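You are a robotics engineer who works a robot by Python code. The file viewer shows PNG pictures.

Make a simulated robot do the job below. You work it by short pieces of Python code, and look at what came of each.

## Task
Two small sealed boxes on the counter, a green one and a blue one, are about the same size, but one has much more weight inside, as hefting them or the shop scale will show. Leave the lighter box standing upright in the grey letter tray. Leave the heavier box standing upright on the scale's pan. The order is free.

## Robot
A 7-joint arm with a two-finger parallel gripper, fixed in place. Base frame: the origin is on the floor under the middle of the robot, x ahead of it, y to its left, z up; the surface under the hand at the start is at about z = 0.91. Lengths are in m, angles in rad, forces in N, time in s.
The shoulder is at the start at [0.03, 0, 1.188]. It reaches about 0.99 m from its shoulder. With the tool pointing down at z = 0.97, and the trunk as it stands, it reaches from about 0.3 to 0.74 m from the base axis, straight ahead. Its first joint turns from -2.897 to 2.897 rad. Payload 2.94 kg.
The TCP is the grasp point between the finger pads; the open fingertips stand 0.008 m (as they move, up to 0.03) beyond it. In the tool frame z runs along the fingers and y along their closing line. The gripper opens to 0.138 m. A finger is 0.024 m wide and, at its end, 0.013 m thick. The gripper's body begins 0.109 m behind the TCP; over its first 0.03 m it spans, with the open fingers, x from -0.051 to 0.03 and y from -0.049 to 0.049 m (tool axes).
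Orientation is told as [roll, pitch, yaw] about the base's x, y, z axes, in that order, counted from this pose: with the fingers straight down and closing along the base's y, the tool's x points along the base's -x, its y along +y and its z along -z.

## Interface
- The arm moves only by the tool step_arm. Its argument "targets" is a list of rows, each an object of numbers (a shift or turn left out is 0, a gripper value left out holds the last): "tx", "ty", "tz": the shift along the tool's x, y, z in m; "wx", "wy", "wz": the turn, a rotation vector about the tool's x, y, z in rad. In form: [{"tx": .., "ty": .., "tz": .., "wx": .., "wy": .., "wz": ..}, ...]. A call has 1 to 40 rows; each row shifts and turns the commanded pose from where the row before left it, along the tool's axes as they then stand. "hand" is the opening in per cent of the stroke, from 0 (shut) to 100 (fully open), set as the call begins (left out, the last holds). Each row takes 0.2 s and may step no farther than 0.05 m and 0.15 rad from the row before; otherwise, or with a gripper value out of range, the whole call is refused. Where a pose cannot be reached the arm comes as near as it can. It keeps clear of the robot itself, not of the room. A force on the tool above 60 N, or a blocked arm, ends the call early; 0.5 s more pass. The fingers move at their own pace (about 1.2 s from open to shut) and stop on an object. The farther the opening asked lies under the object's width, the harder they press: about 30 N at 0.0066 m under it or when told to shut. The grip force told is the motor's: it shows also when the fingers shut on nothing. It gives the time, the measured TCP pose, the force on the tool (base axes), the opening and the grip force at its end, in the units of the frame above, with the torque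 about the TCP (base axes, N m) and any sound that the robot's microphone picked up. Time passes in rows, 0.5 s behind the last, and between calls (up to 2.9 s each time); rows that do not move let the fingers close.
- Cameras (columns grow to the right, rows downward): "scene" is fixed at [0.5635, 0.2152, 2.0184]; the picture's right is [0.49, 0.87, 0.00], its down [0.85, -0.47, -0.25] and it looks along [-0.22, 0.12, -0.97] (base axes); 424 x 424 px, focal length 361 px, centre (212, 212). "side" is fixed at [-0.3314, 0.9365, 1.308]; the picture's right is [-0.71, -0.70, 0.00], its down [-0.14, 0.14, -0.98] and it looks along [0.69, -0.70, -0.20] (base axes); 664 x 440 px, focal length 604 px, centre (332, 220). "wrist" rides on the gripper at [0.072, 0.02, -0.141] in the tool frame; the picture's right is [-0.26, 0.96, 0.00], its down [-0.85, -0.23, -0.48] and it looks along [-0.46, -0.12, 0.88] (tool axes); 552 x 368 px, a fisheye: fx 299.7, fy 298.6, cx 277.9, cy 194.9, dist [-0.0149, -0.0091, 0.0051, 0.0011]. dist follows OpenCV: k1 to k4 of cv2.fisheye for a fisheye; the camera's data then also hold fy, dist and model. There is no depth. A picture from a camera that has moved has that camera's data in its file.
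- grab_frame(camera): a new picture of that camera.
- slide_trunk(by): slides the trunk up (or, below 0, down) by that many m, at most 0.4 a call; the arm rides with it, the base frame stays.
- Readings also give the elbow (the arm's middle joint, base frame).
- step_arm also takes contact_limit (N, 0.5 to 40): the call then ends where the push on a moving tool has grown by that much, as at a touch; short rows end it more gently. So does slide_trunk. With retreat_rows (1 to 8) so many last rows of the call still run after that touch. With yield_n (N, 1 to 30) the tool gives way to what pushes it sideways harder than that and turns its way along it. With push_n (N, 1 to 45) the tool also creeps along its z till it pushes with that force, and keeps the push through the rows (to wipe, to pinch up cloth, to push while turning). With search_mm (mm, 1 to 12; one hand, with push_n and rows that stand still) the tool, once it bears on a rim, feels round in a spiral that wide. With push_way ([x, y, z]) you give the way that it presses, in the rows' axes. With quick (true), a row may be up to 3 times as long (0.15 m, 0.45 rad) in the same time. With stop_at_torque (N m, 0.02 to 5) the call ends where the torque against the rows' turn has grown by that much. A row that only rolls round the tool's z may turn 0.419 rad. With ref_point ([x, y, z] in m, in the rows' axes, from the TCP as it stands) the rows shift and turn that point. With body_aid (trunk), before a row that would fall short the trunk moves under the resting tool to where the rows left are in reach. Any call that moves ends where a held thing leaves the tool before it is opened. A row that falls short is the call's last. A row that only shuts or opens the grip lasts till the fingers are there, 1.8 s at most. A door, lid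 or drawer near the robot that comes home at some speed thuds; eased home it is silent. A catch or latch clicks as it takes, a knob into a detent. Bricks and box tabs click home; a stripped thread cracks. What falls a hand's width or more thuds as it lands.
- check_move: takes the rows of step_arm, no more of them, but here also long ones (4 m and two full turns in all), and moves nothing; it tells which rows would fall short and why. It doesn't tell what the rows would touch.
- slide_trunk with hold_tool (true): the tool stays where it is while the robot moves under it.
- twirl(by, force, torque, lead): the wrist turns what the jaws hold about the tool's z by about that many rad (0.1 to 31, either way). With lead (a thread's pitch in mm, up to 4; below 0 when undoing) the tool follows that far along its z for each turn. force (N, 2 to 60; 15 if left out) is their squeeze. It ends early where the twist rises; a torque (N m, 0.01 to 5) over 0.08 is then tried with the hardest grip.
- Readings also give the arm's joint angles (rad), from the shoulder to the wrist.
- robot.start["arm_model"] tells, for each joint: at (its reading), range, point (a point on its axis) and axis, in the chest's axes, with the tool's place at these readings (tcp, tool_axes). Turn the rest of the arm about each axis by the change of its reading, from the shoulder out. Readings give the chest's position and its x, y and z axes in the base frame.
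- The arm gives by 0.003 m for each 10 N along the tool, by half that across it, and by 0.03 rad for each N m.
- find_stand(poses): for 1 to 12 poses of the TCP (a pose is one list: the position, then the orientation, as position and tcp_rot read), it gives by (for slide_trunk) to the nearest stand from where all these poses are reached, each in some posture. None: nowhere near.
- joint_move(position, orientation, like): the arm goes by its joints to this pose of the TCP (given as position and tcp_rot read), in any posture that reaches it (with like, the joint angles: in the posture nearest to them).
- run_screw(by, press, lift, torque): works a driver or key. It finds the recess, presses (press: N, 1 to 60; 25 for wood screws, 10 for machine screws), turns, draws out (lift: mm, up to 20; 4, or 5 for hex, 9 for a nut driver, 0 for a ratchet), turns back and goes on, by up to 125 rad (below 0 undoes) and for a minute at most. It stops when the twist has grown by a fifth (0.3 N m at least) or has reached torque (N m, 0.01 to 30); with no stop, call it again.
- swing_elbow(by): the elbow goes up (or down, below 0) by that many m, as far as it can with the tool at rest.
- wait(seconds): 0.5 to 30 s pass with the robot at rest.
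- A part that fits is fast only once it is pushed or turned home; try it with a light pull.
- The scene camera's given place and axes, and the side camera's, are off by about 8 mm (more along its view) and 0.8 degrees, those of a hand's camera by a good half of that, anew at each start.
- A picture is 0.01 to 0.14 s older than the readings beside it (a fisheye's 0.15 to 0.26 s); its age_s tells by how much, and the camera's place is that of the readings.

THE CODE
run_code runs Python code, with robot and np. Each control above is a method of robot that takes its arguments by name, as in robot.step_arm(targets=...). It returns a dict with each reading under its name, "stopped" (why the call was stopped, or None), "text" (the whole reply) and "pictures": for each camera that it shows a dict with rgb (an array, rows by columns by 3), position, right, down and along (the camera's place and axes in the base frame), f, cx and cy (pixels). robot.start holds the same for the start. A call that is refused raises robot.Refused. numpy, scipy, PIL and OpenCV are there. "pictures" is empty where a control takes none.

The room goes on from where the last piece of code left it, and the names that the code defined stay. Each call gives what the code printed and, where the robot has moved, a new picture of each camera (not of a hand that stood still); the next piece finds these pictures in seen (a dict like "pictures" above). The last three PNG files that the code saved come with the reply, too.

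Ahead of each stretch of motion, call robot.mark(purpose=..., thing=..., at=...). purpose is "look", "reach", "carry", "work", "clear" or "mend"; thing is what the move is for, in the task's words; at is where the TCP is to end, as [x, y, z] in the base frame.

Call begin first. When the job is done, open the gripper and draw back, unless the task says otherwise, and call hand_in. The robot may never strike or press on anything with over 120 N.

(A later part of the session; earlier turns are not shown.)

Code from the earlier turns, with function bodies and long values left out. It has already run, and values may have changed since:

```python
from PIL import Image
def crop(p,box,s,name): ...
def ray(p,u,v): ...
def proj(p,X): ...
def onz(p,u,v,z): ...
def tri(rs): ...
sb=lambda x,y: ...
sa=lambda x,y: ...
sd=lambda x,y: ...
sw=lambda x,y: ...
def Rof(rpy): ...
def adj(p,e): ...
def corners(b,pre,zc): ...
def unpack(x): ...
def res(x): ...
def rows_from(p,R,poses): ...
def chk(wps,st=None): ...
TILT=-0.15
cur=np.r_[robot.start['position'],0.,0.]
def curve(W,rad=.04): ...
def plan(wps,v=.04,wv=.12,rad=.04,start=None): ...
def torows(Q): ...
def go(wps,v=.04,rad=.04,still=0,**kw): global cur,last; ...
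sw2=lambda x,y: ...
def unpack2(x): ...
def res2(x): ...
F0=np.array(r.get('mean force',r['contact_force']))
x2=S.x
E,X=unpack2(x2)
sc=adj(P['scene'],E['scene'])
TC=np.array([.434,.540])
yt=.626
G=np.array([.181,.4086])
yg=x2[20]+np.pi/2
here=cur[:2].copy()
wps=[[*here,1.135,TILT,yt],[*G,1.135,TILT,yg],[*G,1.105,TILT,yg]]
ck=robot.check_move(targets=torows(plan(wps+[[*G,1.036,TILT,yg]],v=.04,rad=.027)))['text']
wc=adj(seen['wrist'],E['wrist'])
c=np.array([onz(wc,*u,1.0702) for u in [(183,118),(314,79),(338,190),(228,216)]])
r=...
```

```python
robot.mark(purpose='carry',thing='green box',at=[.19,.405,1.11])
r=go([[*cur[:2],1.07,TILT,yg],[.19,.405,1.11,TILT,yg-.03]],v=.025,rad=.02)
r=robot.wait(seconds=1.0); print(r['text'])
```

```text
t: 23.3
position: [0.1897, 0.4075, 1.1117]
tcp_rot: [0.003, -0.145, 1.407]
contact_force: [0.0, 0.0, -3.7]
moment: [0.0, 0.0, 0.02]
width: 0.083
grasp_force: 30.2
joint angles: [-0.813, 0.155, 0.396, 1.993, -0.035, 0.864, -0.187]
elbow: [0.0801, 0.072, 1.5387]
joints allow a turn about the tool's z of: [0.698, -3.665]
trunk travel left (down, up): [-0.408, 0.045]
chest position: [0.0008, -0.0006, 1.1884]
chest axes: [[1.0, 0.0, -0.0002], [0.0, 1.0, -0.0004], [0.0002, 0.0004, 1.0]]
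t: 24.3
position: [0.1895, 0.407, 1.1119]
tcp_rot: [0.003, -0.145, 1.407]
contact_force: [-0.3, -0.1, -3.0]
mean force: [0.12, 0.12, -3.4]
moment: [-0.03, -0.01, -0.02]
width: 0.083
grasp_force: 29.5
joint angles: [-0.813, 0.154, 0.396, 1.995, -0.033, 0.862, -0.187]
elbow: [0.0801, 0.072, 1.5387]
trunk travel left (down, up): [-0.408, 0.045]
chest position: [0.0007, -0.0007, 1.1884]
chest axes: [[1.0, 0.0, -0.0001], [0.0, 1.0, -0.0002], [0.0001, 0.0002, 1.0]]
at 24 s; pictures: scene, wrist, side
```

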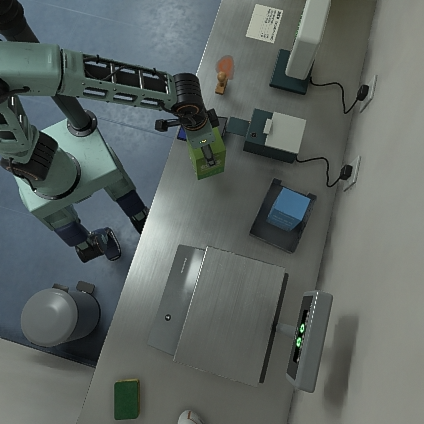

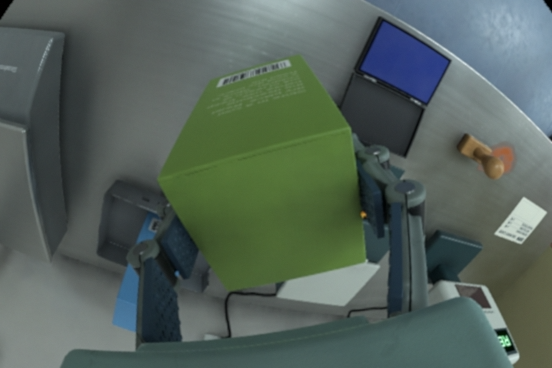

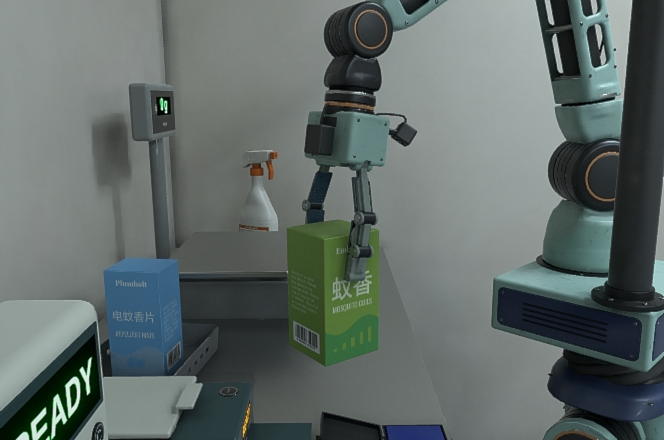

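```python
PC=np.array([.601,.245]); yp=.79
wps=[[.27,.374,1.182,TILT,1.26],[*PC,1.182,TILT,yp],[*PC,1.151,TILT,yp]]
ck=robot.check_move(targets=torows(plan(wps+[[*PC,1.13,TILT,yp]],v=.038,rad=.04)))['text']; print(ck)
assert 'every row' in ck
robot.mark(purpose='carry',thing="green box (the heavier) to the scale's pan",at=[*PC,1.14])
r=go(wps,v=.038,rad=.04)
if not r['stopped']:
    r=go([[*PC,1.13,TILT,yp]],v=.003,contact_limit=4.5)
```

```text
every row is in reach
t: 27.7
position: [0.6011, 0.2458, 1.1505]
tcp_rot: [0.002, -0.148, 0.789]
contact_force: [0.2, 0.0, -3.1]
moment: [0.0, 0.02, 0.03]
width: 0.083
grasp_force: 29.7
joint angles: [-0.337, 0.614, 0.072, 1.18, 0.017, 1.213, -0.4]
elbow: [0.2503, 0.0799, 1.4612]
joints allow a turn about the tool's z of: [3.665, -2.967]
trunk travel left (down, up): [-0.408, 0.045]
chest position: [0.0008, -0.0008, 1.1884]
chest axes: [[1.0, 0.0, -0.0002], [0.0, 1.0, -0.0001], [0.0002, 0.0001, 1.0]]
t: 29.3
position: [0.6014, 0.2452, 1.1437]
tcp_rot: [0.002, -0.147, 0.789]
contact_force: [0.1, 0.4, -1.8]
moment: [0.02, -0.01, -0.01]
width: 0.083
grasp_force: 30.2
joint angles: [-0.335, 0.618, 0.073, 1.19, 0.017, 1.199, -0.401]
elbow: [0.2518, 0.0784, 1.4628]
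joints allow a turn about the tool's z of: [3.665, -2.967]
trunk travel left (down, up): [-0.409, 0.045]
chest position: [0.0008, -0.0008, 1.1883]
chest axes: [[1.0, 0.0, -0.0002], [0.0, 1.0, -0.0001], [0.0002, 0.0001, 1.0]]
stopped in row 6: the force on the tool changed by as much as was asked; the commanded pose now lies on the row's line, as far along as the tool got
at 29 s; pictures: scene, wrist, side
```

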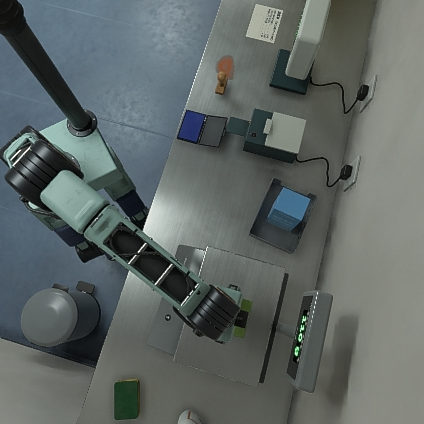

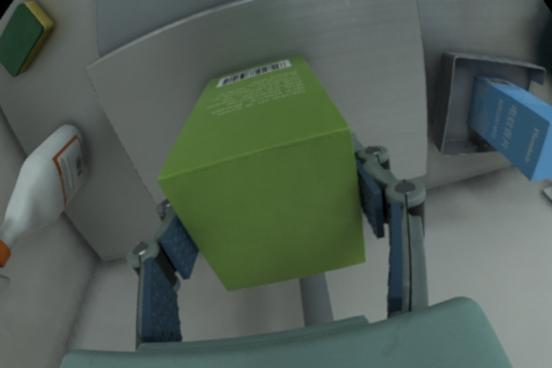

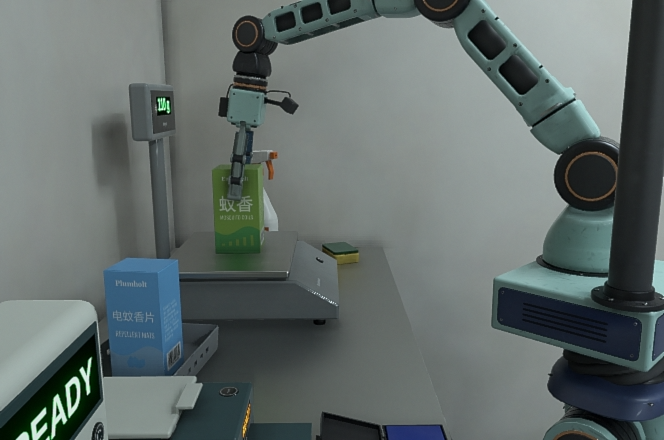

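```python
d=-np.array([np.cos(yp),np.sin(yp)])
wps=[[*(PC+.025*d),1.235,TILT,yp],[*(PC+.15*d),1.27,TILT,yp]]
ck=robot.check_move(targets=torows(plan(wps,v=.04,rad=.04)))['text']; print(ck)
assert 'every row' in ck
robot.mark(purpose='clear',thing='green box',at=[float(a) for a in wps[-1][:3]])
r=robot.step_arm(targets=[{'tx':0.}],hand=100); print(r['text'])
assert r['width']>.12
r=go(wps,v=.04,rad=.04)
P4={c:robot.grab_frame(camera=c)['pictures'][c] for c in ('scene','side')}
crop(P4['scene'],(130,150,350,410),5,'a.png')
crop(P4['side'],(80,70,420,400),3,'b.png')
Image.fromarray(np.asarray(P4['scene']['rgb']).astype(np.uint8)).crop((270,300,330,380)).resize((720,960),Image.BICUBIC).rotate(100,expand=True).save('c.png')
```

```text
every row is in reach
t: 30.2
position: [0.5999, 0.2456, 1.1445]
tcp_rot: [0.002, -0.15, 0.789]
contact_force: [1.0, 0.5, 0.5]
mean force: [-0.3, -0.26, -0.6]
moment: [0.0, -0.03, 0.03]
width: 0.1382
grasp_force: 0.1
joint angles: [-0.335, 0.613, 0.073, 1.197, 0.019, 1.196, -0.401]
elbow: [0.2503, 0.0809, 1.4655]
joints allow a turn about the tool's z of: [3.665, -2.967]
trunk travel left (down, up): [-0.409, 0.045]
chest position: [0.0006, -0.0009, 1.1884]
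chest axes: [[1.0, 0.0, 0.0], [0.0, 1.0, 0.0], [0.0, 0.0, 1.0]]
t: 32.3
position: [0.4954, 0.1376, 1.2715]
tcp_rot: [0.002, -0.15, 0.789]
contact_force: [0.1, -0.3, 0.6]
moment: [-0.01, 0.03, 0.01]
width: 0.1382
grasp_force: 0.1
joint angles: [-0.195, 0.182, 0.058, 1.475, 0.07, 1.356, -0.548]
elbow: [0.1257, 0.0193, 1.5347]
joints allow a turn about the tool's z of: [3.665, -2.443]
trunk travel left (down, up): [-0.409, 0.045]
chest position: [0.0006, -0.0009, 1.1884]
chest axes: [[1.0, 0.0, 0.0], [0.0, 1.0, 0.0], [0.0, 0.0, 1.0]]
at 32 s; pictures: scene, wrist, side, a.png, b.png, c.png
```

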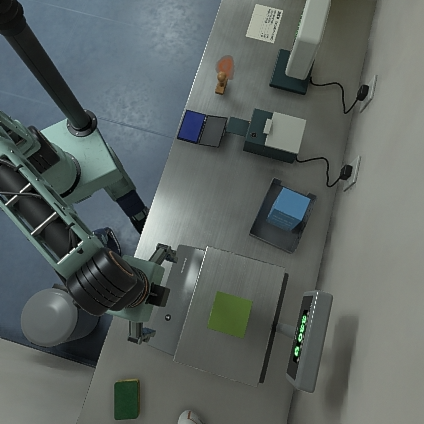

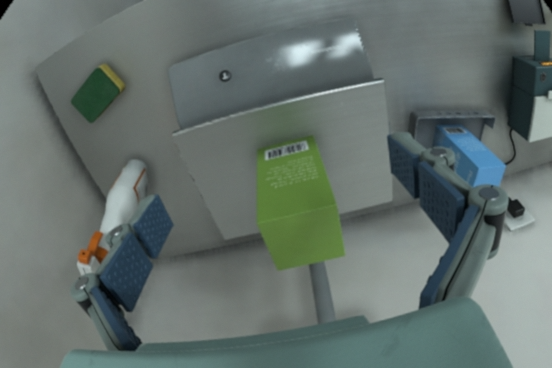

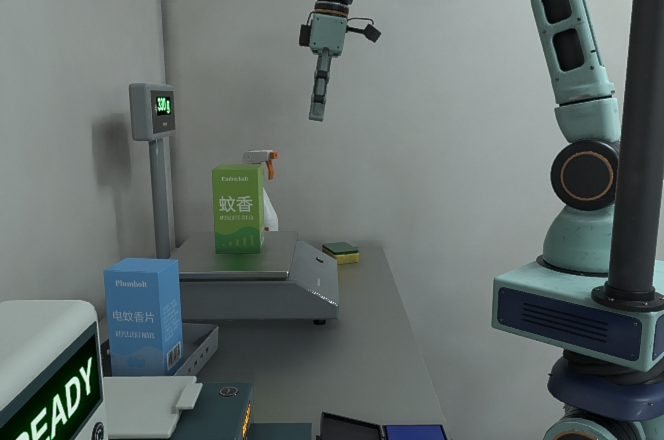

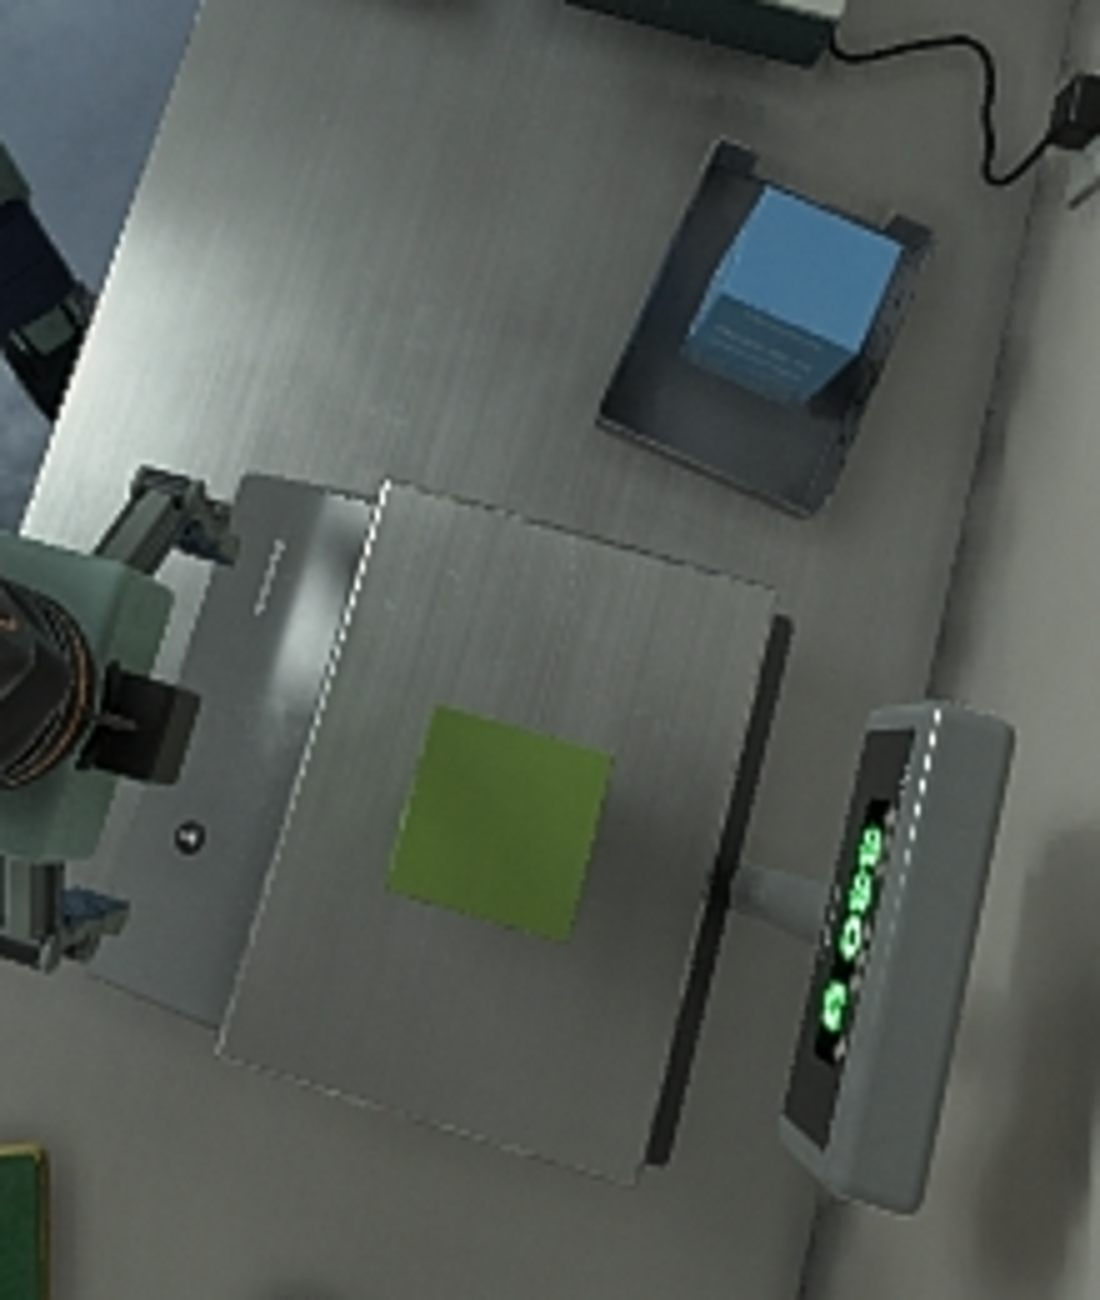

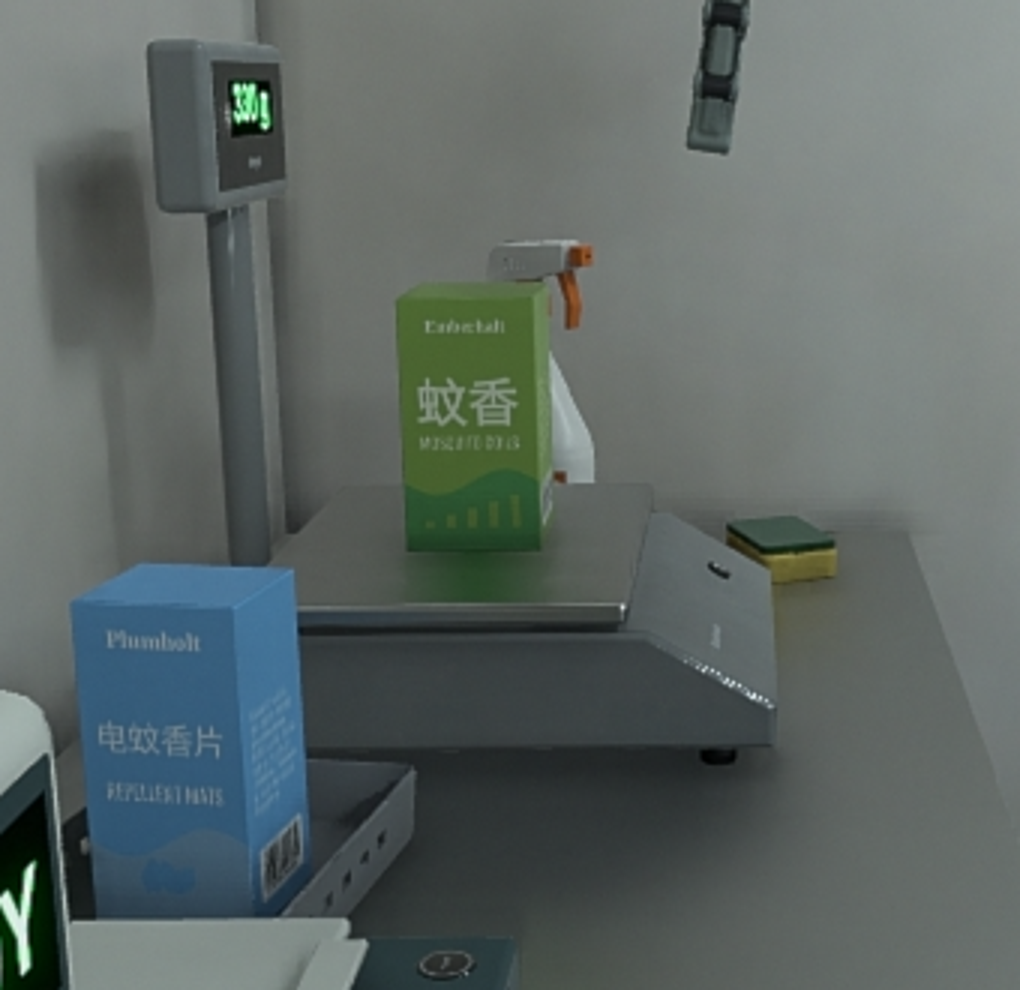

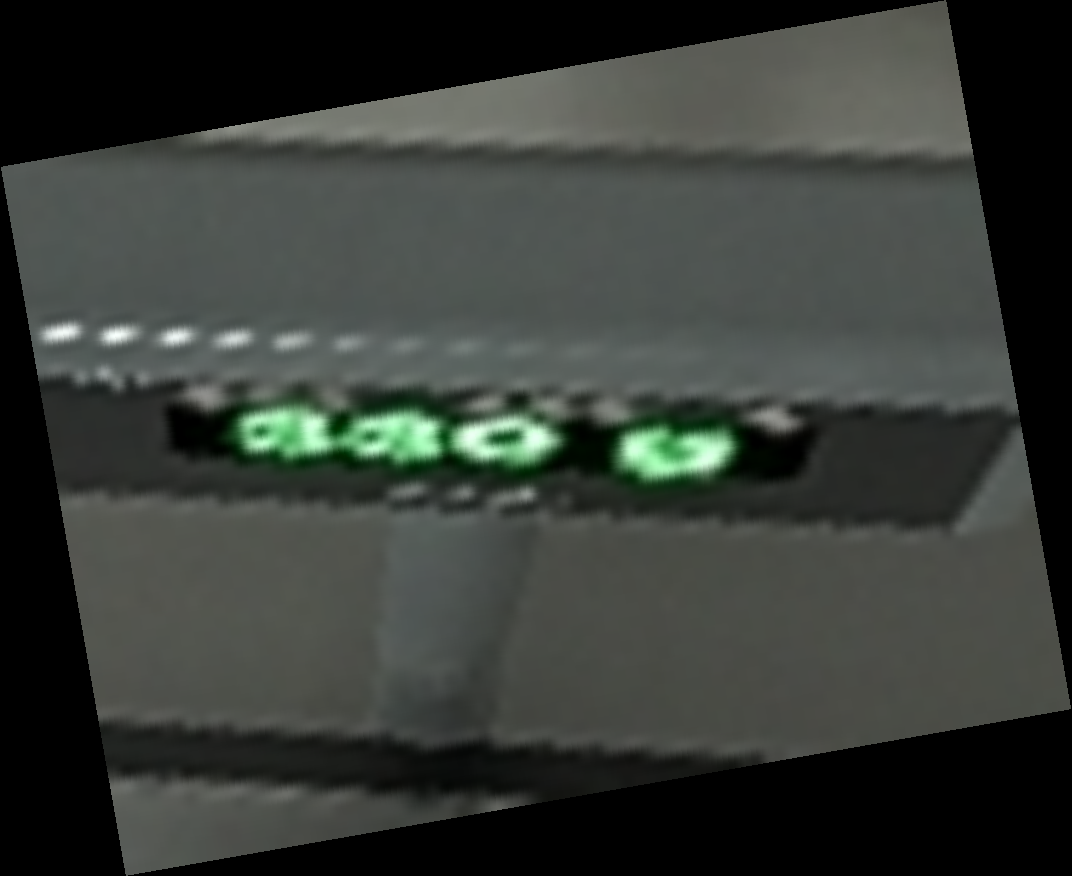

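Request:
hand_in()

```text
Handed in.
```

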